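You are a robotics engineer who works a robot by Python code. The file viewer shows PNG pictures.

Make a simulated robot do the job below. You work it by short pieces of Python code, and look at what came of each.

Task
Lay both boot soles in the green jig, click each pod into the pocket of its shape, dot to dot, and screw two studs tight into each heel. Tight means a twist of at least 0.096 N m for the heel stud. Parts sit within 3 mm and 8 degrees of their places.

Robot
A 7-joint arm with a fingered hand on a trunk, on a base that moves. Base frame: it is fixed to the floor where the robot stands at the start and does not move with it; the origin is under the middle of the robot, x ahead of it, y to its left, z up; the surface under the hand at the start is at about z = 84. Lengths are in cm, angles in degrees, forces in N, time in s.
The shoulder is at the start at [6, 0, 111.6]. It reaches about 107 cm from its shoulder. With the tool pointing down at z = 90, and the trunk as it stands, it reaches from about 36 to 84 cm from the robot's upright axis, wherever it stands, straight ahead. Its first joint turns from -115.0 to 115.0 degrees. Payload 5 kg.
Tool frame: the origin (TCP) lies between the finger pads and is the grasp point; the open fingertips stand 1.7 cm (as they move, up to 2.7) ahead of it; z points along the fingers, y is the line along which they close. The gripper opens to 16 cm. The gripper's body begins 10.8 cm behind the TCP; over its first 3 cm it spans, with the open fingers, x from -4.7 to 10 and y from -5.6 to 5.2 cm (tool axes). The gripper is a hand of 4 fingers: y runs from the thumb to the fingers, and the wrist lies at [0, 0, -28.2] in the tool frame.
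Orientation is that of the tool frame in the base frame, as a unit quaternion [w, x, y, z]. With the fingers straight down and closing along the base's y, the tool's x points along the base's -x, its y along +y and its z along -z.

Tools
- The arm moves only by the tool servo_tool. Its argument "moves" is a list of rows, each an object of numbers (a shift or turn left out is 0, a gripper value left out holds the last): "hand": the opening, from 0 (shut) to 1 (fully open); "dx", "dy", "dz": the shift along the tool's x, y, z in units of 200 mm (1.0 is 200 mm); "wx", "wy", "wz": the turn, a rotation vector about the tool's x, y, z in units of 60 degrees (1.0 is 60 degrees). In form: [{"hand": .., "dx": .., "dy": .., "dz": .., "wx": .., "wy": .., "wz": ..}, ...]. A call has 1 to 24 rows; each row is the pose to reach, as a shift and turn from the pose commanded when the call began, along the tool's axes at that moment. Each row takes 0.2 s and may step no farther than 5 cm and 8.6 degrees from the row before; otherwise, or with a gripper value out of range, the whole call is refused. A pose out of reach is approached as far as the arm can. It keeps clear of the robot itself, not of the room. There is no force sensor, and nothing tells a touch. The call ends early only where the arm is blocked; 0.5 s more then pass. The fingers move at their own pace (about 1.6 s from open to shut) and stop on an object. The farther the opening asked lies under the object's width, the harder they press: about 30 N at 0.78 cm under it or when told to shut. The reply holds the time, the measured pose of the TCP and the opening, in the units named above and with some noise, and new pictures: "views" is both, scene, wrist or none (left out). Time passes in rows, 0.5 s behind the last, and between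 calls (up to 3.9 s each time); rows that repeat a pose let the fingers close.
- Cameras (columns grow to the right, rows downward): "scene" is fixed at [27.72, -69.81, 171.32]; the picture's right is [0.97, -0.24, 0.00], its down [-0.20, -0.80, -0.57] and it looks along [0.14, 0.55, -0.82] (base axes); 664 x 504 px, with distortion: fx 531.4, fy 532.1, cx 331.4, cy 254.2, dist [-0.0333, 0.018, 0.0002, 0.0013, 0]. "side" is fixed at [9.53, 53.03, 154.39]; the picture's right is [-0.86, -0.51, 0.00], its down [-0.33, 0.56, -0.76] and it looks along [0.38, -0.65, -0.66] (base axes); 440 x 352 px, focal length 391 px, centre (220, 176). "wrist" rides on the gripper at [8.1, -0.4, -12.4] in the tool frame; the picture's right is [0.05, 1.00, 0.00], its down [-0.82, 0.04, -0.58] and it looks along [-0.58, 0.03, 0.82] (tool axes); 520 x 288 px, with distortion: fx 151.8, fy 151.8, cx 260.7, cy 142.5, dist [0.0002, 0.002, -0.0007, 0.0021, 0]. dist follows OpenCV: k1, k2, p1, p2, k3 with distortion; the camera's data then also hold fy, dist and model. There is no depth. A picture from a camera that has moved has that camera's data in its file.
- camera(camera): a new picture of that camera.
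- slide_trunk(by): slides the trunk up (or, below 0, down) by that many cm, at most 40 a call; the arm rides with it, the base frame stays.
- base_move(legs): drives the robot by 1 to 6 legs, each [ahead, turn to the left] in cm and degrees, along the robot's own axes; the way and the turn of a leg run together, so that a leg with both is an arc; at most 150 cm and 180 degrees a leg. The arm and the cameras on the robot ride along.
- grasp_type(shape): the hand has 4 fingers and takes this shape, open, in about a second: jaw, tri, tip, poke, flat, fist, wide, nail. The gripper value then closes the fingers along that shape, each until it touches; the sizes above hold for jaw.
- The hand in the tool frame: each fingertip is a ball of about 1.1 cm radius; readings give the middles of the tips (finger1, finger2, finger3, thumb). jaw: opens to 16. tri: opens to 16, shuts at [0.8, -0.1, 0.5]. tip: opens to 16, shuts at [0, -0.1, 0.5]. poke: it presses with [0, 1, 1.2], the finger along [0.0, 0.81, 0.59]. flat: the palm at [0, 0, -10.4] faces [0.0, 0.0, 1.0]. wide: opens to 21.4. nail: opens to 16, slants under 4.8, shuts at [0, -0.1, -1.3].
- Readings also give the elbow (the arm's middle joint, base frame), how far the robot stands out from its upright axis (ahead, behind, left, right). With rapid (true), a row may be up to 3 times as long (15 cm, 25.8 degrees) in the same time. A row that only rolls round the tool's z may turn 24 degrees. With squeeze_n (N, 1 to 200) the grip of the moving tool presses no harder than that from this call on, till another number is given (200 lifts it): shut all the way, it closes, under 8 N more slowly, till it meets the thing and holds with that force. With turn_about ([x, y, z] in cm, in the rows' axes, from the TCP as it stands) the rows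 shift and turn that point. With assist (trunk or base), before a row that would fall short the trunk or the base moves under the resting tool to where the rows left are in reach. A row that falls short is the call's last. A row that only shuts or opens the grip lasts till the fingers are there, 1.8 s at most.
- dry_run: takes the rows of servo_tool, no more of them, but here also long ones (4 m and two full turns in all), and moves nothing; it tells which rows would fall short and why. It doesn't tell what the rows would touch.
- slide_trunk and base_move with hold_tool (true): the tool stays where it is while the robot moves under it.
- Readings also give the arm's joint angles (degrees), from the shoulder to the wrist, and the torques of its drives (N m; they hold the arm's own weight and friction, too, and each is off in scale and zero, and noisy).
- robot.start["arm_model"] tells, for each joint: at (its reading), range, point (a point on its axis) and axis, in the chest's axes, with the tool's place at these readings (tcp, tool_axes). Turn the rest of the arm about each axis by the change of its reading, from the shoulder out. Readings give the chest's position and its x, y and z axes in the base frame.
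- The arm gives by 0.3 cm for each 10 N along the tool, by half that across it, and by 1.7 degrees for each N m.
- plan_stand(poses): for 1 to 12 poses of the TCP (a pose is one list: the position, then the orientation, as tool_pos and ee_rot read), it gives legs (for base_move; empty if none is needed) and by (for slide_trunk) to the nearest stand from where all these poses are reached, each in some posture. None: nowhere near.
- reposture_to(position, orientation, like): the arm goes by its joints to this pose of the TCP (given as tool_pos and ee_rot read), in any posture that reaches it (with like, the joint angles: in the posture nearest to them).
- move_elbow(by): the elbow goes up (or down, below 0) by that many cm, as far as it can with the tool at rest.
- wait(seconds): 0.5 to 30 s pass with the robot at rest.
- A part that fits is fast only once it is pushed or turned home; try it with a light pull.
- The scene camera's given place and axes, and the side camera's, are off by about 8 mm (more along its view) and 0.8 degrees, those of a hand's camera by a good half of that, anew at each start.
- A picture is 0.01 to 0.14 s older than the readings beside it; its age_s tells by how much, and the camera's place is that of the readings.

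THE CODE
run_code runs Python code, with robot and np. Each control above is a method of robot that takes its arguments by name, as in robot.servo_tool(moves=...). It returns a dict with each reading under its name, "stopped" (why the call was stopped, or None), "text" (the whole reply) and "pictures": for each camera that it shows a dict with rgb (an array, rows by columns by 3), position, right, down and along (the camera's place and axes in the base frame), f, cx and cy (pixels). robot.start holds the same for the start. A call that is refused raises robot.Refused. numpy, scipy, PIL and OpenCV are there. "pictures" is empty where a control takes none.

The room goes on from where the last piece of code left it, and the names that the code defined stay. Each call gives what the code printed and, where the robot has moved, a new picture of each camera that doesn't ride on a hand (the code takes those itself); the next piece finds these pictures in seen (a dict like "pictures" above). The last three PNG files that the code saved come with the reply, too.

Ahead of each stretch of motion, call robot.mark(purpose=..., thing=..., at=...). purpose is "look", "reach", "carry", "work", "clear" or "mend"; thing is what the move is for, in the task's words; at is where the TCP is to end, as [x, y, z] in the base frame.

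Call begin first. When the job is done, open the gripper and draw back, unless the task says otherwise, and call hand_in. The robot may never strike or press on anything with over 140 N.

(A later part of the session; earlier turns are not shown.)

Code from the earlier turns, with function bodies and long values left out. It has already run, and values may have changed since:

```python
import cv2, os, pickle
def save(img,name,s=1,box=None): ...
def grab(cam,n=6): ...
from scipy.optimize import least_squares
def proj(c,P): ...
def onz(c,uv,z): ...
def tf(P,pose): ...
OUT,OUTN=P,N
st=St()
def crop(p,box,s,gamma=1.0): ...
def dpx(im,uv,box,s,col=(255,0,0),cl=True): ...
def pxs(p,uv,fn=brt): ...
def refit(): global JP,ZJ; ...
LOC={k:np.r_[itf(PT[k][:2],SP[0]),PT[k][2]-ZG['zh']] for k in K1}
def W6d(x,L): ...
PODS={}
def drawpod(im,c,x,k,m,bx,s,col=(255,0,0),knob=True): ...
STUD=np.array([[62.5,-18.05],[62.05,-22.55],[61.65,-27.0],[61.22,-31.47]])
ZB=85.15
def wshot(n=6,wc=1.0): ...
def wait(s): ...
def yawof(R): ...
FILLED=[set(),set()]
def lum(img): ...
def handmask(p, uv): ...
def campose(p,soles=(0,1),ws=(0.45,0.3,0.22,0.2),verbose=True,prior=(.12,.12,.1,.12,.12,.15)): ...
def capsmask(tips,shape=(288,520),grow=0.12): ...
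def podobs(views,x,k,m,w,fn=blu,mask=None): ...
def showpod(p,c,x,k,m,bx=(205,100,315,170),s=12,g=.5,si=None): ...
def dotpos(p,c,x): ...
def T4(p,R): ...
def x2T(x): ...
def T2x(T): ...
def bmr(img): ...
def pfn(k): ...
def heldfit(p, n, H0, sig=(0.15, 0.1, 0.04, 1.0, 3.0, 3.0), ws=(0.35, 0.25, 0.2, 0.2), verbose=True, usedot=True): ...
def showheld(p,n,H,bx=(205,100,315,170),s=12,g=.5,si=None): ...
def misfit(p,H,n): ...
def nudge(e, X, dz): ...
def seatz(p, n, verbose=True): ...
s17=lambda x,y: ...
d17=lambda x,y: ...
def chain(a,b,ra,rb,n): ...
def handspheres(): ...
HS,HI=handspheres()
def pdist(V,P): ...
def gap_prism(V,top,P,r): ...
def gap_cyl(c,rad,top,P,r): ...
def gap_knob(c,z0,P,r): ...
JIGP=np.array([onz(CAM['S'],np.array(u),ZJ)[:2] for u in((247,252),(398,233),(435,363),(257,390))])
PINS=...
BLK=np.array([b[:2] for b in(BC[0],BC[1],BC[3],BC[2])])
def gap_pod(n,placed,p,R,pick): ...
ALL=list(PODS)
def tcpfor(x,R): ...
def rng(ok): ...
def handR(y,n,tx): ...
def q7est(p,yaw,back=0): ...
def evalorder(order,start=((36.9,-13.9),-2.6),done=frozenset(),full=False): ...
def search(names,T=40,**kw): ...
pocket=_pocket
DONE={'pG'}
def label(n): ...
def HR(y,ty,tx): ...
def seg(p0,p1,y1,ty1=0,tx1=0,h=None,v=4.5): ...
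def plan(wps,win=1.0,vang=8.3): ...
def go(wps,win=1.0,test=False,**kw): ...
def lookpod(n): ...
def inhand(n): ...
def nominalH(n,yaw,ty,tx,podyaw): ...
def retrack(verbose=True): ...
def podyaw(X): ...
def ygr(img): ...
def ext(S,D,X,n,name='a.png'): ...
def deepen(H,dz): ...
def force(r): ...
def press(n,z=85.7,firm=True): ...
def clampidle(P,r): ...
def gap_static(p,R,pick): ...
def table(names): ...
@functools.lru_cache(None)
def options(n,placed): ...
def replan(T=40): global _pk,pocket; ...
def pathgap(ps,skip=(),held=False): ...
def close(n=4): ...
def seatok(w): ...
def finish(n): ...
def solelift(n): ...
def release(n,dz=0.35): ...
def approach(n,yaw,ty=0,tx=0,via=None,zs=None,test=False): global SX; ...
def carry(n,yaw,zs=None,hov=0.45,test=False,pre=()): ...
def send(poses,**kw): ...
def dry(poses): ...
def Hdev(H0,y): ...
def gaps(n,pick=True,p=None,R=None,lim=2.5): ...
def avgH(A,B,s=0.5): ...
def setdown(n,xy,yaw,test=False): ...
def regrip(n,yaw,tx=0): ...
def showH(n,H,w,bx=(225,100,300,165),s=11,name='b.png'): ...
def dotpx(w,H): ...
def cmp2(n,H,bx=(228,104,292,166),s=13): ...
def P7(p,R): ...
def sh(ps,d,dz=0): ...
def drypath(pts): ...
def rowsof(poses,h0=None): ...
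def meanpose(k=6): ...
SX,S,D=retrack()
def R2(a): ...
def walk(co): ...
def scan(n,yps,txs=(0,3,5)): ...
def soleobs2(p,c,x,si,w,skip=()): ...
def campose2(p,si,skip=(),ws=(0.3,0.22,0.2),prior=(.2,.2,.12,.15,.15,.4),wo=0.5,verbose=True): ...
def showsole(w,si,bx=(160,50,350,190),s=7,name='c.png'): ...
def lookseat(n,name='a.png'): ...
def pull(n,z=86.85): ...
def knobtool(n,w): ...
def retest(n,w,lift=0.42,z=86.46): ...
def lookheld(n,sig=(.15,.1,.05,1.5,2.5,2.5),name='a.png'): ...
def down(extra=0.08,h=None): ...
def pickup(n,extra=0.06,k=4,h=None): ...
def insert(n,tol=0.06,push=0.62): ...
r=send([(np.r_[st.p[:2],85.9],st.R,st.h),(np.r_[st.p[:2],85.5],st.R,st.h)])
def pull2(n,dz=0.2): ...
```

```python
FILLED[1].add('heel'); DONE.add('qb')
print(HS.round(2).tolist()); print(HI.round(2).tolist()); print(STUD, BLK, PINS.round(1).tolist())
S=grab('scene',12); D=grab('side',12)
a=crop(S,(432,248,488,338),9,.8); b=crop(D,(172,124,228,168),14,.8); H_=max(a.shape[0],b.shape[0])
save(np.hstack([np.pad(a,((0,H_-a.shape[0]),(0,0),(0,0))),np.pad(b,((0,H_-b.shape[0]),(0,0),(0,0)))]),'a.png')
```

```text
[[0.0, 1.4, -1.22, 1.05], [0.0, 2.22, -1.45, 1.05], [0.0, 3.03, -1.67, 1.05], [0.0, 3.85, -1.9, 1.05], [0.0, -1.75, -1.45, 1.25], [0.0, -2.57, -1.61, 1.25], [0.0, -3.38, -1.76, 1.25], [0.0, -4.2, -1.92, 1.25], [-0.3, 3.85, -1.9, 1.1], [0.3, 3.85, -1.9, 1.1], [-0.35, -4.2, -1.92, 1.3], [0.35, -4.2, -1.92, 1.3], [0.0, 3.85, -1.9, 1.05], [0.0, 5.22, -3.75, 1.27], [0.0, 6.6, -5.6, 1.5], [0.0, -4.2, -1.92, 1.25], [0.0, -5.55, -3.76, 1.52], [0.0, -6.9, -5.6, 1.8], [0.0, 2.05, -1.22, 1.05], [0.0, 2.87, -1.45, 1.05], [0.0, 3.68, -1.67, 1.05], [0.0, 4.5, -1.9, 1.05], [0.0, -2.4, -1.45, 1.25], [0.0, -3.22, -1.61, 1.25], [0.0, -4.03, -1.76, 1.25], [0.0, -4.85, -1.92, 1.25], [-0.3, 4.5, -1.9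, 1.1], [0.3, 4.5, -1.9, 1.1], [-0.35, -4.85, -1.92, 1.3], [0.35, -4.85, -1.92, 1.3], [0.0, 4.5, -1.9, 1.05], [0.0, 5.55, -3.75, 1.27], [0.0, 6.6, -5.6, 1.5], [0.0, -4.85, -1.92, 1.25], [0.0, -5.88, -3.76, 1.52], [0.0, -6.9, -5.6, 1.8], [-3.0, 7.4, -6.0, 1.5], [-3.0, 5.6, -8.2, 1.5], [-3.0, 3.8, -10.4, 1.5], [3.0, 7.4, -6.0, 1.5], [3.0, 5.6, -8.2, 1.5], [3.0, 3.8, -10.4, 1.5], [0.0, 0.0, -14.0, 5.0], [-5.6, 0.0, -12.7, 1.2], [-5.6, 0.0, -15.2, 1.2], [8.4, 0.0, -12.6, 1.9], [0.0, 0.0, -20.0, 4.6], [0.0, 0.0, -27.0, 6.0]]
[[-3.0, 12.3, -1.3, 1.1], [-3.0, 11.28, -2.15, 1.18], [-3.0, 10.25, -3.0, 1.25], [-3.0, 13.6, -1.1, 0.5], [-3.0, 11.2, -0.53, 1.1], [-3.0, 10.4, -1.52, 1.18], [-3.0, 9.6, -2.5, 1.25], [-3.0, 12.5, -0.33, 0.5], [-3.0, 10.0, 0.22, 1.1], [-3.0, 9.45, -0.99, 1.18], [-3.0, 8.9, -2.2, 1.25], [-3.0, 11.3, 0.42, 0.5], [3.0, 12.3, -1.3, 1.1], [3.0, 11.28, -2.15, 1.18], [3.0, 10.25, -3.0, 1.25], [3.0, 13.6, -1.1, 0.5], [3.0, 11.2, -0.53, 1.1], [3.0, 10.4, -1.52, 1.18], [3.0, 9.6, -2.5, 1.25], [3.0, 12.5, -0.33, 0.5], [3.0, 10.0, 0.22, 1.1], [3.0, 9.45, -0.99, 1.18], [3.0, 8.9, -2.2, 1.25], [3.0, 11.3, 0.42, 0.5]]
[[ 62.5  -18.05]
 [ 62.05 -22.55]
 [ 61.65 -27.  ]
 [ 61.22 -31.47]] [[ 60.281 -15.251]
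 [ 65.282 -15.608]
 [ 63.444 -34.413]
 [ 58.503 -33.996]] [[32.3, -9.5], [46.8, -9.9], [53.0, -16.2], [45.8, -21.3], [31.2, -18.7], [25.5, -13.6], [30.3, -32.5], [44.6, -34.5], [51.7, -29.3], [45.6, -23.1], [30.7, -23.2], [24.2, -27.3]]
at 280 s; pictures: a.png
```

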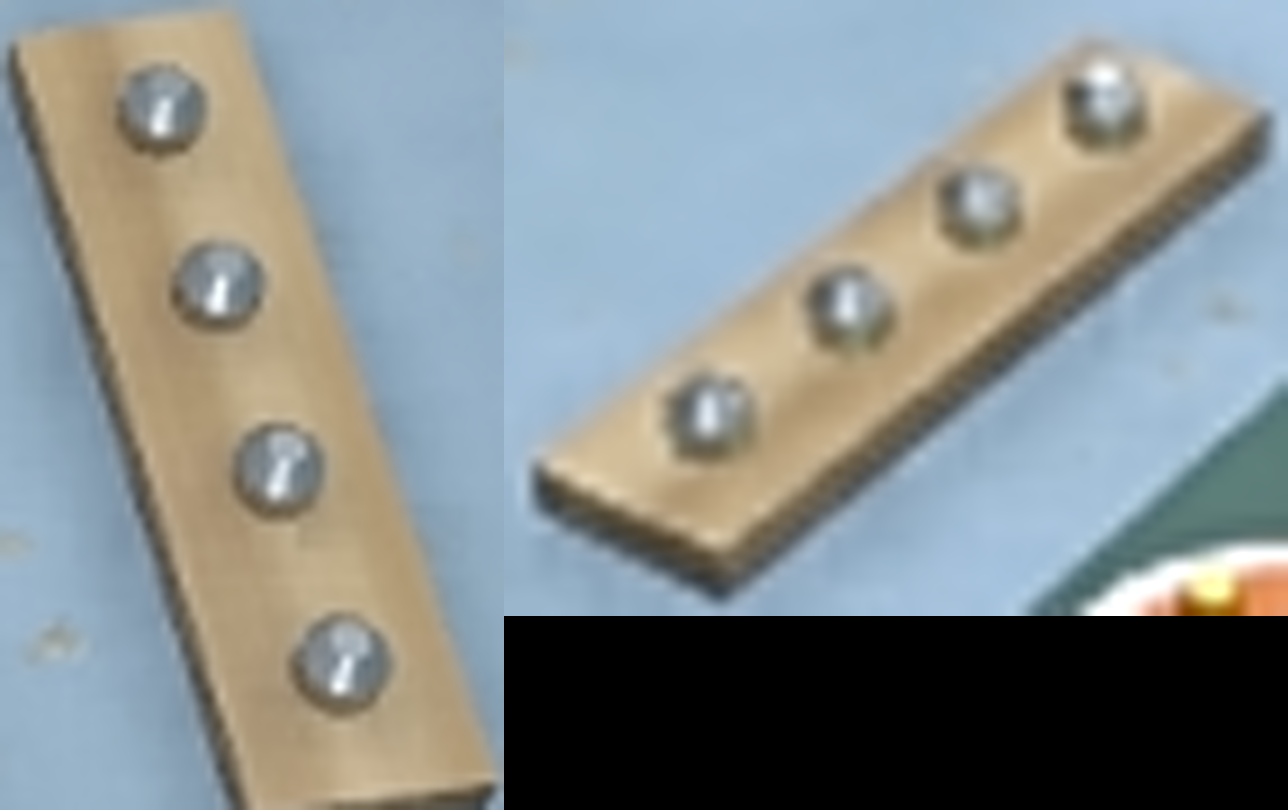

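```python
for p_,R_,r_ in st.log:
    if r_['time']<112: print(r_['time'],r_['shape'],r_['grip_width'],round(p_[2],2),r_['fingertips'])
```

```text
2.2 jaw 9.92 94.0 [[3.01, 5.78, 0.7], [0.02, 5.8, 0.7], [-3.04, 5.73, 0.73], [-0.04, -6.15, 0.43]]
3.6 jaw 9.54 85.8 [[2.96, 5.8, 0.6], [-0.04, 5.86, 0.55], [-3.05, 5.78, 0.56], [0.03, -6.08, 0.49]]
5.2 jaw 7.28 85.8 [[2.96, 4.75, 0.58], [-0.05, 4.55, 0.67], [-3.03, 4.68, 0.62], [-0.01, -4.98, 0.35]]
8.4 jaw 7.12 88.9 [[2.99, 4.49, 0.6], [0.0, 4.48, 0.51], [-3.03, 4.68, 0.62], [-0.04, -4.89, 0.44]]
9.6 jaw 7.12 86.55 [[2.99, 4.49, 0.6], [0.0, 4.48, 0.51], [-2.99, 4.63, 0.55], [-0.04, -4.89, 0.44]]
11.1 jaw 10.36 86.55 [[2.95, 6.36, 0.56], [-0.05, 6.42, 0.59], [-3.05, 6.23, 0.66], [-0.06, -6.0, 0.42]]
14.9 jaw 12.42 93.0 [[3.01, 7.28, 0.59], [-0.01, 7.18, 0.7], [-2.91, 7.27, 0.67], [-0.03, -7.52, 0.42]]
16.4 jaw 12.43 85.85 [[3.01, 7.28, 0.59], [-0.01, 7.18, 0.7], [-2.91, 7.27, 0.67], [-0.03, -7.52, 0.42]]
19.9 jaw 7.31 85.85 [[2.97, 5.73, 0.63], [-0.08, 4.37, 0.72], [-2.99, 4.04, 0.61], [-0.01, -5.04, 0.37]]
21.2 jaw 7.25 87.6 [[2.97, 5.55, 0.73], [-0.08, 4.37, 0.72], [-2.99, 4.04, 0.61], [-0.01, -5.04, 0.37]]
24.7 jaw 7.24 89.4 [[2.97, 5.55, 0.73], [-0.03, 4.27, 0.7], [-2.99, 4.04, 0.61], [-0.01, -5.04, 0.37]]
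26.0 jaw 7.2 86.71 [[2.97, 5.55, 0.73], [0.02, 4.33, 0.69], [-2.99, 4.04, 0.61], [-0.07, -4.91, 0.39]]
27.5 jaw 9.7 86.71 [[3.01, 5.89, 0.6], [0.01, 5.79, 0.56], [-2.99, 5.93, 0.66], [0.05, -6.1, 0.4]]
29.6 jaw 9.66 94.5 [[3.01, 5.89, 0.6], [0.01, 5.79, 0.56], [-2.99, 5.93, 0.62], [0.05, -6.1, 0.4]]
30.5 tip 15.95 94.5 [[2.96, 12.37, -1.41], [0.04, 9.04, 0.66], [-3.03, 12.29, -1.44], [-0.02, -9.02, 0.48]]
32.4 tip 7.04 88.35 [[2.98, 12.27, -1.35], [-0.02, 3.82, 0.62], [-2.94, 12.32, -1.29], [-0.03, -5.59, 0.46]]
34.4 tip 2.67 86.02 [[2.93, 12.49, -1.57], [0.04, 2.25, 0.52], [-3.01, 12.47, -1.54], [-0.06, -2.67, 0.37]]
34.8 tip 2.67 86.27 [[2.93, 12.49, -1.57], [0.04, 2.25, 0.52], [-3.01, 12.47, -1.54], [-0.06, -2.67, 0.37]]
35.5 tip 1.52 86.27 [[2.93, 12.49, -1.57], [-0.06, 1.68, 0.67], [-3.01, 12.47, -1.54], [0.06, -2.01, 0.35]]
36.5 tip 0.74 86.27 [[3.06, 11.84, -0.98], [0.0, 1.52, 0.52], [-3.08, 11.66, -0.77], [0.1, -1.51, 0.37]]
37.8 tip 0.0 87.87 [[3.04, 12.26, -1.39], [-0.02, 0.95, 0.7], [-3.01, 12.4, -1.44], [0.07, -1.05, 0.46]]
38.9 tip 2.25 90.87 [[3.0, 12.22, -1.21], [0.02, 2.21, 0.7], [-3.02, 12.31, -1.26], [-0.03, -2.4, 0.39]]
39.8 nail 15.96 90.87 [[3.07, 11.91, -0.99], [0.02, 8.91, 0.64], [-3.02, 12.31, -1.26], [-0.06, -9.09, 0.51]]
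42.7 nail 2.39 90.87 [[2.99, 12.02, -1.05], [0.01, 1.81, -1.32], [-3.02, 12.1, -1.28], [-0.08, -2.45, -1.49]]
44.4 nail 2.33 84.44 [[2.93, 12.38, -1.5], [0.03, 2.28, -1.17], [-3.02, 12.1, -1.28], [0.0, -2.5, -1.43]]
44.9 nail 2.38 84.24 [[2.93, 12.38, -1.5], [-0.03, 2.19, -1.27], [-3.02, 12.1, -1.28], [0.0, -2.5, -1.43]]
45.6 nail 1.28 84.24 [[2.93, 12.38, -1.5], [-0.02, 1.48, -1.18], [-3.03, 12.15, -1.18], [0.02, -1.93, -1.36]]
46.6 nail 0.94 84.24 [[2.96, 11.18, -0.53], [0.0, 1.43, -1.18], [-2.96, 11.41, -0.56], [-0.01, -1.84, -1.5]]
47.9 nail 0.93 85.84 [[3.03, 10.01, 0.22], [0.0, 1.43, -1.18], [-3.0, 10.58, 0.09], [0.12, -1.77, -1.39]]
53.2 nail 0.93 91.5 [[3.03, 10.01, 0.22], [0.0, 1.43, -1.18], [-3.0, 10.58, 0.09], [0.12, -1.77, -1.39]]
54.1 nail 0.93 89.5 [[3.03, 10.01, 0.22], [0.0, 1.43, -1.18], [-3.0, 10.58, 0.09], [0.12, -1.77, -1.39]]
55.2 nail 0.93 87.0 [[3.03, 10.01, 0.22], [0.0, 1.43, -1.18], [-3.0, 10.58, 0.09], [0.12, -1.77, -1.39]]
56.1 nail 1.0 86.27 [[3.03, 10.01, 0.22], [-0.07, 1.4, -1.32], [-3.0, 10.58, 0.09], [-0.02, -1.78, -1.53]]
56.7 nail 1.27 85.67 [[3.03, 10.01, 0.22], [0.1, 1.45, -1.38], [-3.0, 10.58, 0.09], [0.0, -1.7, -1.57]]
57.8 nail 0.89 86.78 [[3.03, 10.01, 0.22], [0.04, 1.27, -1.15], [-3.0, 10.58, 0.09], [0.08, -1.82, -1.54]]
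59.0 nail 0.79 86.48 [[2.99, 9.51, 0.4], [0.04, 1.27, -1.15], [-2.98, 10.43, 0.12], [-0.1, -1.68, -1.5]]
60.0 nail 0.91 86.48 [[2.99, 9.51, 0.4], [0.04, 1.41, -1.2], [-3.03, 10.34, 0.02], [-0.01, -1.84, -1.49]]
61.3 nail 1.87 86.48 [[3.04, 11.59, -0.82], [0.08, 1.4, -1.62], [-3.0, 11.68, -0.67], [0.0, -1.67, -1.76]]
63.8 nail 2.12 86.53 [[2.96, 12.49, -1.44], [-0.07, 2.01, -1.21], [-3.02, 12.48, -1.47], [0.01, -2.34, -1.37]]
65.0 nail 2.2 84.21 [[2.96, 12.49, -1.44], [-0.07, 2.01, -1.21], [-3.02, 12.48, -1.47], [0.01, -2.34, -1.37]]
66.7 nail 0.86 84.21 [[3.03, 10.99, -0.23], [-0.01, 1.43, -1.25], [-3.02, 10.89, -0.14], [0.07, -1.76, -1.32]]
69.4 nail 0.86 87.22 [[3.01, 11.83, -0.9], [-0.01, 1.43, -1.25], [-2.99, 11.92, -0.88], [0.02, -1.87, -1.43]]
70.7 nail 0.97 86.38 [[2.97, 11.96, -1.23], [-0.01, 1.43, -1.25], [-2.95, 11.91, -0.86], [0.0, -1.72, -1.37]]
71.5 nail 1.16 85.7 [[3.0, 10.37, -0.02], [0.0, 1.41, -1.4], [-2.95, 11.03, -0.32], [0.09, -1.7, -1.62]]
72.6 nail 0.88 86.85 [[2.96, 9.94, 0.14], [-0.04, 1.4, -1.23], [-2.98, 10.49, 0.03], [0.08, -1.69, -1.43]]
74.5 nail 2.27 86.55 [[3.09, 12.12, -1.06], [-0.07, 2.05, -1.18], [-2.99, 12.3, -1.38], [-0.02, -2.25, -1.4]]
77.9 nail 2.05 86.57 [[3.04, 12.21, -1.34], [-0.07, 2.05, -1.18], [-2.99, 12.53, -1.46], [0.01, -2.28, -1.41]]
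79.0 nail 2.1 84.34 [[3.04, 12.21, -1.34], [-0.07, 2.05, -1.18], [-2.99, 12.53, -1.46], [0.01, -2.28, -1.41]]
80.7 nail 0.82 84.34 [[2.9, 11.63, -0.7], [-0.04, 1.31, -1.13], [-2.96, 10.98, -0.28], [0.04, -1.69, -1.59]]
81.8 nail 0.78 85.34 [[3.02, 11.16, -0.33], [-0.04, 1.31, -1.13], [-3.01, 10.92, -0.16], [0.04, -1.69, -1.59]]
84.3 nail 0.83 84.41 [[3.02, 11.16, -0.33], [-0.04, 1.31, -1.13], [-3.01, 10.92, -0.16], [0.04, -1.69, -1.59]]
86.2 nail 2.24 84.41 [[2.96, 12.42, -1.44], [0.06, 2.14, -1.16], [-2.95, 12.21, -1.31], [0.04, -2.47, -1.37]]
89.6 nail 2.08 86.53 [[2.96, 12.42, -1.44], [0.06, 2.14, -1.16], [-2.95, 12.21, -1.31], [-0.1, -2.32, -1.35]]
90.7 nail 2.11 84.33 [[2.96, 12.42, -1.44], [-0.03, 2.05, -1.19], [-2.95, 12.21, -1.31], [-0.1, -2.32, -1.35]]
91.8 nail 0.96 84.33 [[2.98, 12.0, -1.11], [0.01, 1.29, -1.2], [-3.03, 11.84, -1.06], [-0.01, -1.85, -1.44]]
95.1 nail 0.85 87.22 [[3.02, 9.99, 0.15], [0.01, 1.29, -1.2], [-3.0, 10.11, 0.19], [0.08, -1.78, -1.38]]
96.4 nail 1.09 85.92 [[3.02, 9.99, 0.15], [0.05, 1.35, -1.38], [-3.0, 10.11, 0.19], [-0.04, -1.75, -1.53]]
97.4 nail 0.75 86.97 [[3.02, 9.99, 0.15], [0.0, 1.29, -1.26], [-3.03, 10.01, 0.23], [-0.06, -1.7, -1.53]]
98.5 nail 1.05 85.65 [[3.05, 10.24, 0.08], [0.11, 1.42, -1.21], [-2.96, 10.14, 0.1], [0.02, -1.71, -1.69]]
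99.5 nail 0.64 86.9 [[2.96, 9.57, 0.43], [-0.02, 1.33, -1.28], [-2.96, 9.55, 0.54], [0.04, -1.74, -1.4]]
100.3 nail 1.41 86.6 [[2.94, 9.56, 0.4], [0.01, 1.74, -1.15], [-3.05, 9.63, 0.56], [0.04, -2.14, -1.38]]
104.0 nail 2.16 86.53 [[2.95, 12.44, -1.5], [0.04, 2.07, -1.19], [-3.03, 12.53, -1.51], [-0.05, -2.37, -1.39]]
105.2 nail 2.15 84.37 [[2.95, 12.44, -1.5], [0.04, 2.07, -1.19], [-3.03, 12.53, -1.51], [-0.05, -2.37, -1.39]]
106.3 nail 0.98 84.37 [[2.99, 12.05, -1.18], [0.02, 1.3, -1.32], [-3.0, 12.1, -1.23], [-0.07, -1.92, -1.5]]
109.7 nail 0.77 87.27 [[3.06, 10.01, 0.03], [-0.06, 1.29, -1.18], [-3.02, 9.96, 0.04], [-0.02, -1.77, -1.32]]
111.1 nail 1.18 85.5 [[3.06, 10.01, 0.03], [0.01, 1.28, -1.41], [-3.02, 9.96, 0.04], [-0.02, -1.83, -1.59]]
at 280 s; pictures: none, as the robot has not moved
```

```python
HOLE={'0a':(0,'h1a'),'0b':(0,'h1b'),'1a':(1,'h1a'),'1b':(1,'h1b')}
def hole(k):
    si,l=HOLE[k]; return W6d(SX[si],np.r_[np.array(LOC[l][:2])*[1,1-2*si],0])
HS2=np.vstack([HS[:18]+np.sign(HS[:18,1:2])*[0,.25,0,0],HS[18:36]+np.sign(HS[18:36,1:2])*[0,.25,0,0],HS[36:]])
HI2=np.vstack([HI]+[[[s,9.2,0.6,1.1],[s,8.9,-.7,1.18],[s,10.4,1.1,.5]] for s in(-3,3)])
def studgap(k,p,R,others,own=None):
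    g={}
    for nm,Sp in(('h',HS2),('i',HI2)):
        P=Sp[:,:3]@R.T+p; r=Sp[:,3]
        g['knob'+nm]=min(gap_knob(pocket(o),pocket(o)[2],P,r) for o in ALL if np.linalg.norm(pocket(o)[:2]-p[:2])<16)
        for o in others: g['stud'+nm]=min(g.get('stud'+nm,9),gap_cyl(hole(o),1.0,hole(o)[2]+1.0,P,r),gap_cyl(hole(o),.6,hole(o)[2]+1.62,P,r))
        if nm=='i':
            g['pin']=min(gap_cyl(c,.35,ZJ+1.7,P,r) for c in PINS); g['plate']=gap_prism(JIGP,ZJ,P,r)+.3
            g['sole']=min(gap_prism(tf(OUT[::4]*[1,1-2*i],SX[i][[0,1,5]]),SX[i][2],P,r) for i in(0,1))
    return g
def sectors(k,hn,tx,others,m=0.1):
    ys=np.arange(-360,0,3); ok=[]
    for y in ys:
        Ra=HR(y,0,tx); p=hole(k)+[0,0,hn]-Ra@[0,-0.1,0.1]; ok.append(min(studgap(k,p,Ra,others).values())>m)
    ok=np.array(ok)
    if ok.all(): return 'all'
    i0=np.argmin(ok); out=[]; s=None
    for j in range(len(ys)+1):
        i=(i0+j)%len(ys); y=ys[i0]+3*j
        if ok[i] and s is None: s=y
        if not ok[i] and s is not None: out.append((int(s),int(y-3),int(y-3-s))); s=None
    return out
for k in HOLE:
    print(k,hole(k).round(2))
    o=k[0]+('b' if k[1]=='a' else 'a')
    for hn in(0.4,0.6,0.8,1.0,1.3):
        for tx in(0,-2): print('  ',hn,tx,'first',sectors(k,hn,tx,[]),'second',sectors(k,hn,tx,[o]))
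```

```text
0a [ 32.55 -12.13  86.36]
   0.4 0 first [(-237, -219, 18), (-54, 48, 102)] second [(-336, -312, 24), (-237, -219, 18), (-54, -33, 21)]
   0.4 -2 first [(-276, -276, 0), (-237, -222, 15), (-54, 54, 108)] second [(-336, -306, 30), (-276, -276, 0), (-237, -222, 15), (-54, -33, 21)]
   0.6 0 first [(-279, -267, 12), (-243, -219, 24), (-54, 54, 108)] second [(-336, -306, 30), (-279, -267, 12), (-243, -219, 24), (-54, -33, 21)]
   0.6 -2 first [(-240, -222, 18), (-54, 87, 141)] second [(-339, -273, 66), (-240, -222, 18), (-54, -30, 24)]
   0.8 0 first [(-189, -186, 3), (-159, -159, 0), (-54, 144, 198)] second [(-342, -216, 126), (-159, -159, 0), (-54, -27, 27)]
   0.8 -2 first [(-249, -219, 30), (-54, 96, 150)] second [(-345, -264, 81), (-249, -219, 30), (-54, -24, 30)]
   1.0 0 first [(-198, -180, 18), (-165, -159, 6), (-54, 147, 201)] second [(-345, -213, 132), (-165, -159, 6), (-54, -24, 30)]
   1.0 -2 first [(-54, 141, 195)] second [(-351, -219, 132), (-54, -18, 36)]
   1.3 0 first [(-201, -180, 21), (-168, -156, 12), (-54, 150, 204)] second [(-201, -180, 21), (-168, -156, 12), (-54, 150, 204)]
   1.3 -2 first [(-195, -183, 12), (-165, -159, 6), (-54, 147, 201)] second [(-195, -183, 12), (-165, -159, 6), (-54, 147, 201)]
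0b [ 32.21 -16.28  86.36]
   0.4 0 first [(-300, -261, 39), (-24, 39, 63)] second [(-339, -321, 18), (-300, -261, 39)]
   0.4 -2 first [(-291, -246, 45), (-24, 33, 57)] second [(-336, -327, 9), (-291, -246, 45)]
   0.6 0 first [(-24, 117, 141)] second [(-342, -243, 99)]
   0.6 -2 first [(-300, -243, 57), (-24, 39, 63)] second [(-339, -321, 18), (-300, -243, 57)]
   0.8 0 first [(-24, 117, 141)] second [(-345, -243, 102), (-24, -24, 0)]
   0.8 -2 first [(-24, 117, 141)] second [(-342, -243, 99)]
   1.0 0 first [(-27, 120, 147)] second [(-351, -240, 111), (-27, -21, 6)]
   1.0 -2 first [(-24, 117, 141)] second [(-345, -243, 102), (-24, -24, 0)]
   1.3 0 first [(-27, 120, 147)] second [(-27, 120, 147)]
   1.3 -2 first [(-24, 117, 141)] second [(-24, 117, 141)]
1a [ 30.98 -29.77  86.35]
   0.4 0 first [(-330, -312, 18), (-237, -138, 99)] second [(-330, -312, 18), (-237, -216, 21), (-156, -138, 18)]
   0.4 -2 first [(-327, -315, 12), (-273, -273, 0), (-243, -138, 105)] second [(-327, -315, 12), (-273, -273, 0), (-243, -213, 30), (-156, -138, 18)]
   0.6 0 first [(-330, -306, 24), (-282, -270, 12), (-246, -138, 108)] second [(-330, -306, 24), (-282, -270, 12), (-246, -213, 33), (-159, -138, 21)]
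   0.6 -2 first [(-330, -309, 21), (-279, -138, 141)] second [(-330, -309, 21), (-279, -210, 69), (-159, -138, 21)]
   0.8 0 first [(-333, -138, 195), (-30, -30, 0), (-3, -3, 0)] second [(-333, -210, 123), (-162, -138, 24), (-30, -30, 0)]
   0.8 -2 first [(-330, -303, 27), (-285, -138, 147)] second [(-330, -303, 27), (-285, -207, 78), (-165, -138, 27)]
   1.0 0 first [(-339, -135, 204), (-33, -24, 9), (-12, 9, 21)] second [(-351, -351, 0), (-339, -204, 135), (-165, -135, 30), (-33, -24, 9)]
   1.0 -2 first [(-330, -138, 192)] second [(-330, -201, 129), (-171, -138, 33)]
   1.3 0 first [(-339, -135, 204), (-33, -24, 9), (-12, 9, 21)] second [(-339, -135, 204), (-33, -24, 9), (-12, 9, 21)]
   1.3 -2 first [(-336, -135, 201), (-33, -27, 6), (-6, 3, 9)] second [(-336, -135, 201), (-33, -27, 6), (-6, 3, 9)]
1b [ 31.36 -25.62  86.35]
   0.4 0 first [(-288, -252, 36), (-228, -165, 63)] second [(-288, -252, 36), (-228, -213, 15)]
   0.4 -2 first [(-303, -258, 45), (-222, -165, 57)] second [(-303, -258, 45), (-222, -213, 9)]
   0.6 0 first [(-309, -165, 144)] second [(-309, -210, 99)]
   0.6 -2 first [(-309, -249, 60), (-231, -165, 66)] second [(-309, -249, 60), (-231, -210, 21)]
   0.8 0 first [(-309, -165, 144)] second [(-309, -204, 105), (-165, -165, 0)]
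   0.8 -2 first [(-309, -165, 144)] second [(-309, -207, 102)]
   1.0 0 first [(-309, -165, 144)] second [(-309, -201, 108), (-171, -165, 6)]
   1.0 -2 first [(-309, -165, 144)] second [(-309, -204, 105), (-168, -165, 3)]
   1.3 0 first [(-309, -162, 147)] second [(-309, -162, 147)]
   1.3 -2 first [(-309, -165, 144)] second [(-309, -165, 144)]
at 280 s; pictures: none, as the robot has not moved
```

```python
def reachyaw(k,y0,y1,step):
    P=hole(k)+[0,0,1]; ys=list(np.arange(y0,y1,step)); poses=[]
    kk=max(1,int(np.ceil(abs(y0-st.yaw)/60)))
    for s in np.arange(1,kk+1)/kk: poses.append((st.p+(P-st.p)*s,HR(st.yaw+(y0-st.yaw)*s,0,0),0))
    poses+=[(P,HR(y,0,0),0) for y in ys[1:]]
    t=robot.dry_run(moves=rowsof(poses))['text'].split('\n')[0]; print(k,kk,ys,t[:200])
reachyaw('0b',-243,-400,-10); reachyaw('0a',-216,-380,-10); reachyaw('1a',-210,-380,-10); reachyaw('0b',-24,130,10); reachyaw('0a',-54,130,15)
```

```text
0b 1 [np.int64(-243), np.int64(-253), np.int64(-263), np.int64(-273), np.int64(-283), np.int64(-293), np.int64(-303), np.int64(-313), np.int64(-323), np.int64(-333), np.int64(-343), np.int64(-353), np.int64(-363), np.int64(-373), np.int64(-383), np.int64(-393)] every row is in reach
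0a 1 [np.int64(-216), np.int64(-226), np.int64(-236), np.int64(-246), np.int64(-256), np.int64(-266), np.int64(-276), np.int64(-286), np.int64(-296), np.int64(-306), np.int64(-316), np.int64(-326), np.int64(-336), np.int64(-346), np.int64(-356), np.int64(-366), np.int64(-376)] every row is in reach
1a 1 [np.int64(-210), np.int64(-220), np.int64(-230), np.int64(-240), np.int64(-250), np.int64(-260), np.int64(-270), np.int64(-280), np.int64(-290), np.int64(-300), np.int64(-310), np.int64(-320), np.int64(-330), np.int64(-340), np.int64(-350), np.int64(-360), np.int64(-370)] every row is in reach
0b 5 [np.int64(-24), np.int64(-14), np.int64(-4), np.int64(6), np.int64(16), np.int64(26), np.int64(36), np.int64(46), np.int64(56), np.int64(66), np.int64(76), np.int64(86), np.int64(96), np.int64(106), np.int64(116), np.int64(126)] would fall short: row 18, 19, 20 (row 18: joint 7 at its end (1 is at the shoulder); short by 0.1 cm and 11.0 degrees; another posture of the arm reaches the last pose; with assist the robot looks for
0a 4 [np.int64(-54), np.int64(-39), np.int64(-24), np.int64(-9), np.int64(6), np.int64(21), np.int64(36), np.int64(51), np.int64(66), np.int64(81), np.int64(96), np.int64(111), np.int64(126)] would fall short: row 15, 16 (row 15: joint 7 at its end (1 is at the shoulder); short by 0.2 cm and 9.0 degrees; another posture of the arm reaches the last pose; with assist the robot looks for a pl
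at 280 s; pictures: scene, side
```

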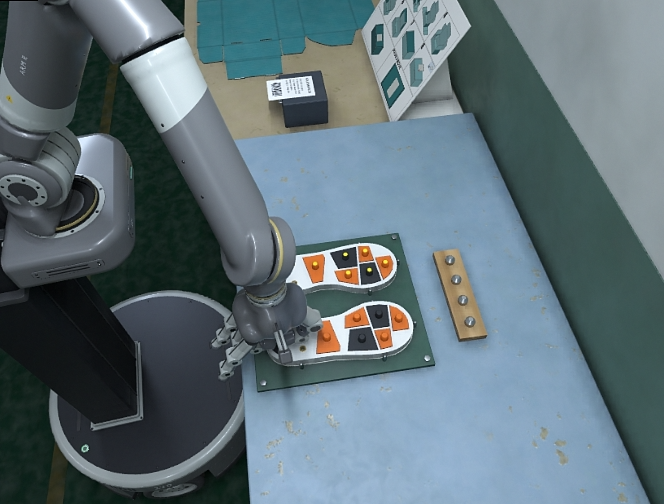

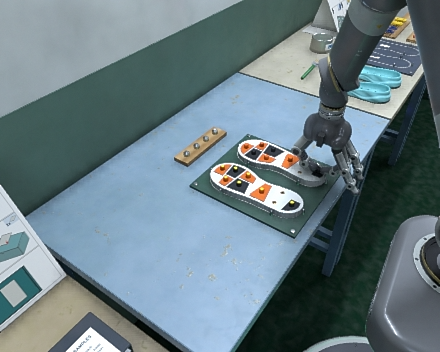

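```python
OPS=2.6/16
def gostud(i,yaw,hov=2.4,test=False,lift=1.2):
    Ra=HR(yaw,0,0); hv=np.r_[STUD[i],ZB+0.7+hov]-Ra@[0,-0.1,0.1]; zs=90.0
    p0=np.r_[st.p[:2],max(zs,st.p[2]+lift)]; p1=np.r_[hv[:2],zs]
    wp=[(st.p+[0,0,lift],None,None,1.0),(p0,None,OPS,2.2)]+seg(p0,p1,yaw,0,0)+[(hv,None,None,1.8)]
    if test: return go(wp,test=True)
    robot.mark(purpose='reach',thing='heel stud',at=[float(a) for a in hv-[0,0,hov]])
    r=go(wp); st.yaw,st.ty,st.tx=yaw,0,0; return r
ps=gostud(3,-95,test=True); g=pathgap(ps,skip=('qb',)); print(g)
assert all(v[0]>0.3 for v in g.values())
release('qb',0.38); r=gostud(3,-95); SX,S,D=retrack()
w=wshot(10); w['hm']=capsmask(r['fingertips']); campose(w); st.w=w; print(r['fingertips'])
save(crop(w,(220,20,300,160),10,.8),'a.png'); save(crop(w,(235,105,275,145),24,.8),'b.png')
```

```text
24 {'rapid': True} every row is in reach
{'jigh': (1.32, 0), 'blockh': (1.82, 23)}
t 280.4 cmd [ 26.98 -28.12  86.66] err [ 0.26 -0.1   0.01] [0.   0.   0.22] w 1.38 q [ 11.  26. -34. 125.  15.  41. 104.] stopped None
[[3.02, 10.15, 0.19], [-0.02, 1.89, -1.14], [-2.95, 10.58, 0.05], [0.0, -2.23, -1.38]]
t 285.8 cmd [ 61.32 -31.48  88.35] err [ 0.12 -0.15  0.09] [-0.08 -0.08 -0.03] w 2.42 q [ 28.  60.   6.  51. -28.  81. -41.] stopped None
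sole 0 [ 39.687 -14.77   -4.814] moved [ 0.   -0.01 -0.06] vs jig [-0.09  0.01  0.07] n 400 0.15
sole 1 [ 38.514 -28.45   -4.882] moved [ 0.06 -0.06  0.14] vs jig [-0.    0.06 -0.09] n 400 0.15
cam [ 0.13   0.041 -0.042  0.024  0.002 -0.01  -0.053] n 119 mad 0.17 tcp [ 61.41  -31.495  88.393] -cmd [ 0.09 -0.02  0.04]
[[3.03, 12.43, -1.49], [-0.01, 2.26, -1.07], [-2.98, 12.09, -1.19], [-0.04, -2.47, -1.45]]
at 286 s; pictures: scene, side, a.png, b.png
```

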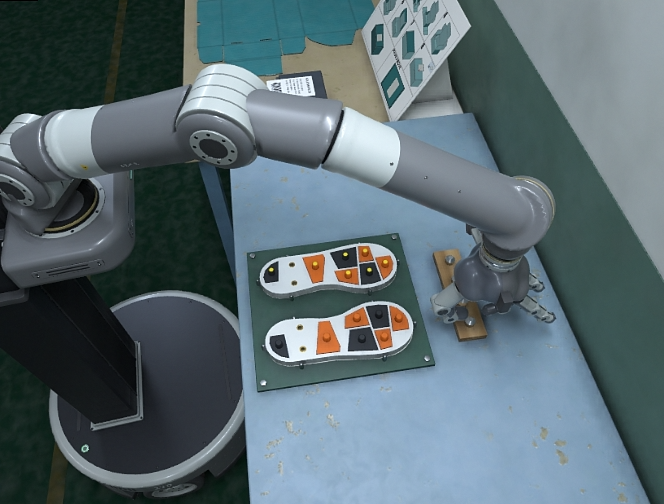

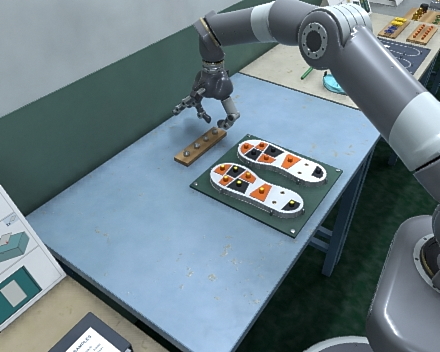

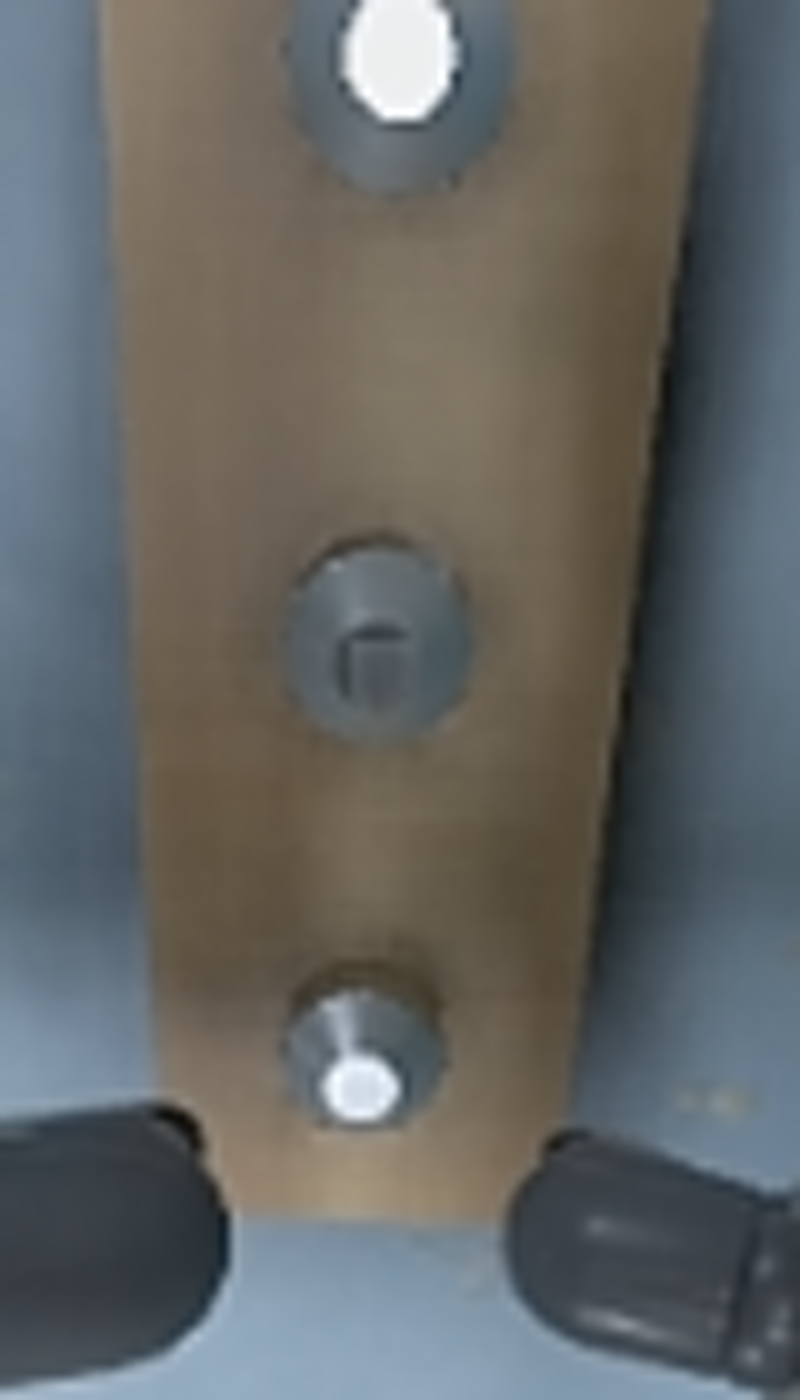

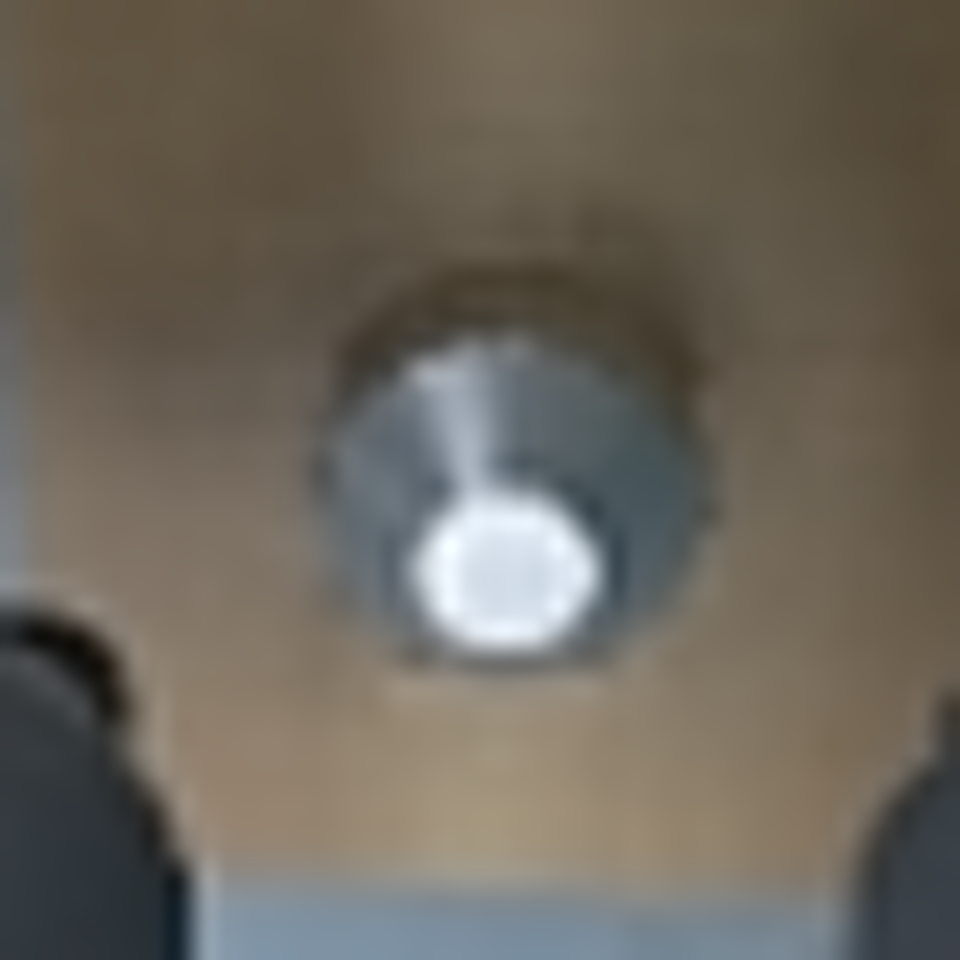

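```python
w=st.w
def enh(p,bx,s,lo=2,hi=90):
    a=p['rgb'][bx[1]:bx[3],bx[0]:bx[2]].astype(np.float32); l,h=np.percentile(a,lo),np.percentile(a,hi)
    return cv2.resize(np.clip((a-l)/(h-l),0,1)*255,None,fx=s,fy=s,interpolation=cv2.INTER_LANCZOS4).clip(0,255).astype(np.uint8).copy()
def drawstud(im,c,P,bx,s,G,R=np.eye(3)):
    t=np.linspace(0,2*np.pi,40); C=np.c_[np.cos(t),np.sin(t),0*t]
    for (r_,z_),col in zip(G,((255,0,0),(0,255,0),(0,0,255),(255,255,0),(255,0,255))): dpx(im,proj(c,P+(C*r_+[0,0,z_])@R.T),bx,s,col)
SG=[(.9,0),(.9,.75),(.4,1.55)]
out=[]
for i,bx in((3,(240,110,272,138)),(2,(242,70,274,98)),(1,(244,14,276,42))):
    T=onz(w['c'],np.array({3:(255.6,128.25),2:(257.3,86.3),1:(259.6,24.5)}[i]),ZB+1.55); print(i,T,STUD[i])
    im=enh(w,bx,17); im2=im.copy(); drawstud(im2,w['c'],np.r_[T[:2],ZB],bx,17,SG); out.append(np.vstack([im,im2]))
save(np.hstack(out),'a.png')
```

```text
3 [ 61.271 -31.466  86.7  ] [ 61.22 -31.47]
2 [ 61.704 -27.037  86.7  ] [ 61.65 -27.  ]
1 [ 62.121 -22.545  86.7  ] [ 62.05 -22.55]
at 286 s; pictures: a.png
```

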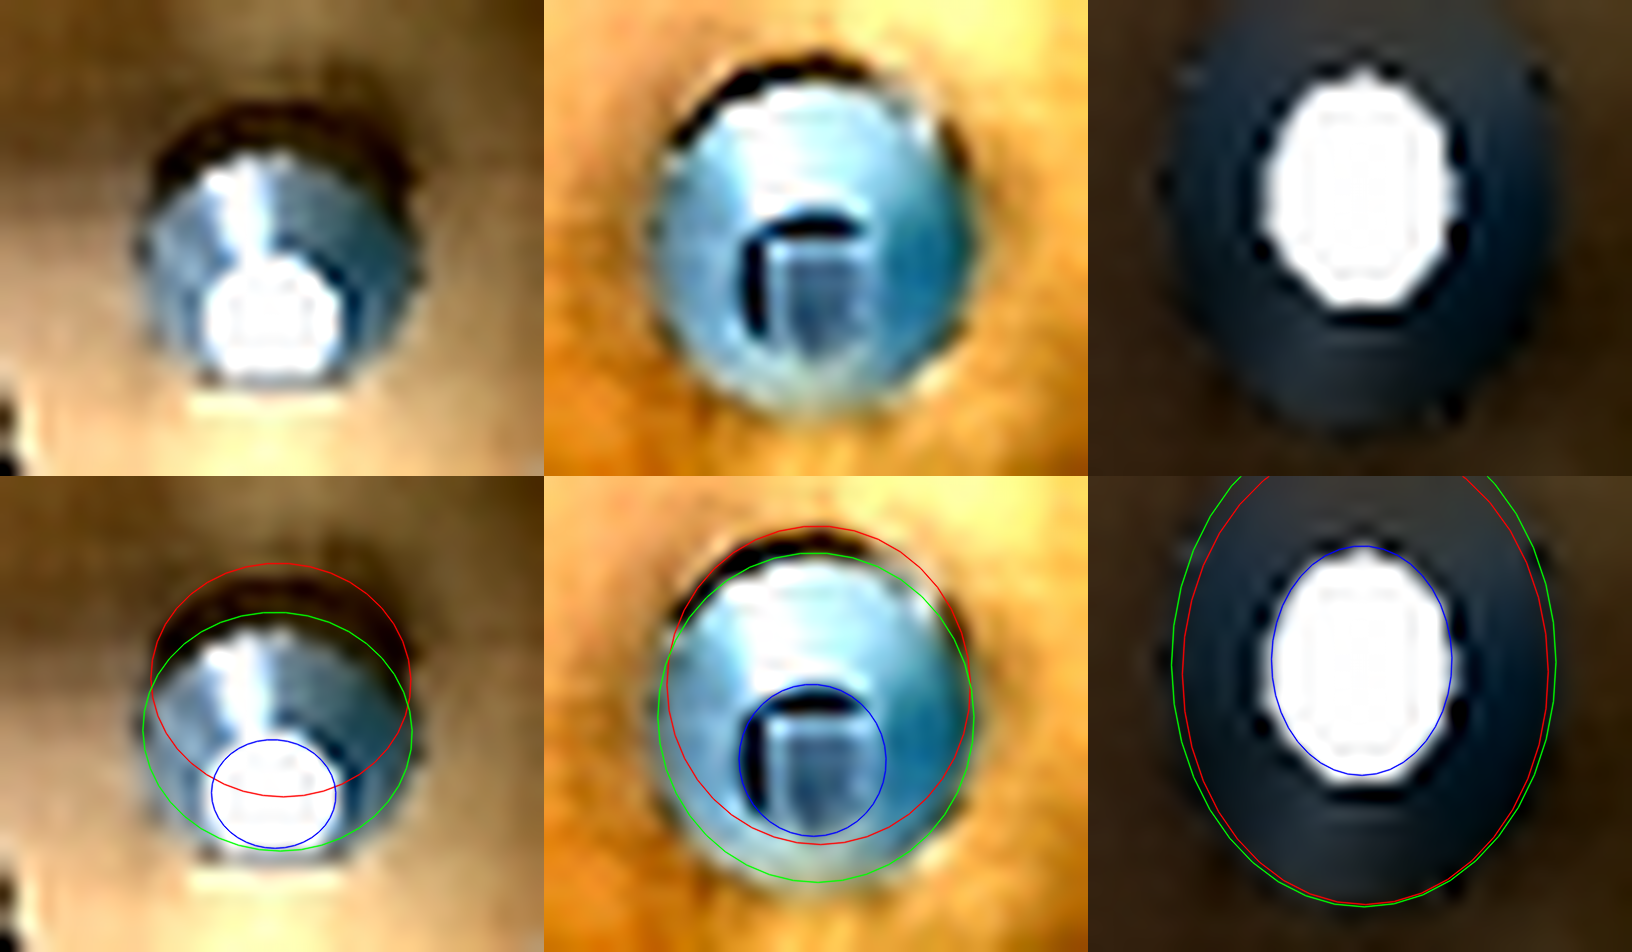

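```python
def ringfit(p,c,P,r0,fn,sign=1,wd=0.3,its=3,R=np.eye(3),mask=True,fixr=False,ang=None):
    # circle in the plane through P (axes R); fn falls (sign=1) going outwards
    P=np.array(P,float); a=np.radians(np.arange(0,360,6) if ang is None else ang); U=np.c_[np.cos(a),np.sin(a),0*a]@R.T; r=r0
    for it in range(its):
        t=np.arange(-wd,wd+.001,.02); uv=proj(c,(P+U[:,None]*(r+t)[None,:,None]).reshape(-1,3)).reshape(len(a),-1,2); v=pxs(p,uv,fn)*sign
        g=-np.gradient(v,axis=1); pk=g.max(1); wt=np.clip(g-.6*pk[:,None],0,None)+1e-12; d=(wt*t).sum(1)/wt.sum(1)
        ok=pk>0.3*np.median(pk)
        if mask and 'hm' in p: ok&=handmask(p,uv[:,len(t)//2])
        E=np.c_[np.cos(a),np.sin(a)]*(r+d)[:,None]
        s=least_squares(lambda y:np.r_[(np.linalg.norm(E[ok]-y[:2],axis=1)-y[2]),(y[2]-r0)*(30 if fixr else .3)],[0,0,r],loss='cauchy',f_scale=.03)
        P=P+R@np.r_[s.x[:2],0]; r=s.x[2]; wd=max(wd*.7,.18)
    return P,r,np.median(np.abs(s.fun)),ok.sum()
for i in(3,2):
    for h_ in(.7,.8,.9): print(i,h_,ringfit(w,w['c'],np.r_[STUD[i],ZB+h_],.92,bmr),)
    print(' top',ringfit(w,w['c'],np.r_[STUD[i],ZB+1.6],.42,lum,1 if i==3 else -1,.2))
print(ringfit(w,w['c'],np.r_[STUD[1],ZB+1.6],.42,lum,1,.2),ringfit(w,w['c'],np.r_[STUD[1],ZB+.8],.92,bmr))
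```

```text
3 0.7 (array([ 61.244, -31.641,  85.85 ]), np.float64(0.9030153969465498), np.float64(0.011073676426085477), np.int64(60))
3 0.8 (array([ 61.25 , -31.586,  85.95 ]), np.float64(0.8971242105122107), np.float64(0.011093908529621221), np.int64(60))
3 0.9 (array([ 61.257, -31.531,  86.05 ]), np.float64(0.8912264871734759), np.float64(0.011112157076288431), np.int64(60))
 top (array([ 61.274, -31.455,  86.75 ]), np.float64(0.3987725960526377), np.float64(0.007123686751790148), np.int64(60))
2 0.7 (array([ 61.68 , -27.087,  85.85 ]), np.float64(0.9277658193688056), np.float64(0.005884681346080889), np.int64(60))
2 0.8 (array([ 61.683, -27.062,  85.95 ]), np.float64(0.9217251836269759), np.float64(0.005805158633098828), np.int64(60))
2 0.9 (array([ 61.687, -27.037,  86.05 ]), np.float64(0.9156829299065354), np.float64(0.005863292670276965), np.int64(60))
 top (array([ 61.685, -27.017,  86.75 ]), np.float64(0.3859437133382298), np.float64(0.015165346730937057), np.int64(57))
(array([ 62.114, -22.575,  86.75 ]), np.float64(0.40474836828212063), np.float64(0.005649461405218492), np.int64(60)) (array([ 62.112, -22.554,  85.95 ]), np.float64(0.9123862225531973), np.float64(0.006308075888679099), np.int64(60))
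at 286 s; pictures: none, as the robot has not moved
```

```python
SG=[(.9,0),(.9,.9),(.4,1.5)]
NAIL=np.array([0,-0.13,0.1])
def lookstud(i,w):
    P,r_,mad,n_=ringfit(w,w['c'],np.r_[STUD[i],ZB+.9],.9,bmr); print('stud',P,round(r_,3),round(mad,3),n_); return P-[0,0,.9]
def pickstud(P,w,hn=0.45,k=3):
    dv=P+[0,0,hn]-(w['tp']+w['tR']@NAIL); p1=st.p+dv; print('dv',dv); st.tq0=np.array(st.r['joint torques'])
    r=go([(np.r_[p1[:2],p1[2]+1.4],None,None,1.0),(p1,None,None,0.8)],win=0.6); r=close(k)
    w=wshot(8); w['hm']=capsmask(r['fingertips']); campose(w); st.w=w; st.wpick=w; return w
P=lookstud(3,w); w=pickstud(P,w)
bx=(220,110,295,165); im=crop(w,bx,11,.6); im2=im.copy(); drawstud(im2,w['c'],P,bx,11,SG); save(np.hstack([im,im2]),'a.png'); print(w['tR'].T@(P-w['tp']))
```

```text
stud [ 61.257 -31.531  86.05 ] 0.891 0.011 60
dv [-0.024 -0.047 -2.693]
t 286.9 cmd [ 61.3  -31.53  85.66] err [ 0.15 -0.25 -0.03] [-0.08 -0.08 -0.03] w 2.42 q [ 28.  62.   6.  52. -28.  78. -40.] stopped None
t 288.8 cmd [ 61.3  -31.53  85.66] err [ 0.13 -0.18  0.06] [-0.09 -0.24 -0.03] w 1.07 q [ 28.  62.   6.  52. -28.  78. -40.] stopped None
[[3.03, 10.47, -0.03], [-0.02, 1.35, -1.17], [-2.94, 10.57, -0.12], [0.02, -2.01, -1.37]] [0.05, -32.93, 0.68, -11.33, 0.03, -0.01, 0.11]
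cam [ 0.052 -0.03   0.026  0.016  0.003 -0.044  0.004] n 82 mad 0.14 tcp [ 61.351 -31.598  85.701] -cmd [ 0.05 -0.07  0.04]
[ 0.06  -0.101  0.551]
at 289 s; pictures: scene, side, a.png
```

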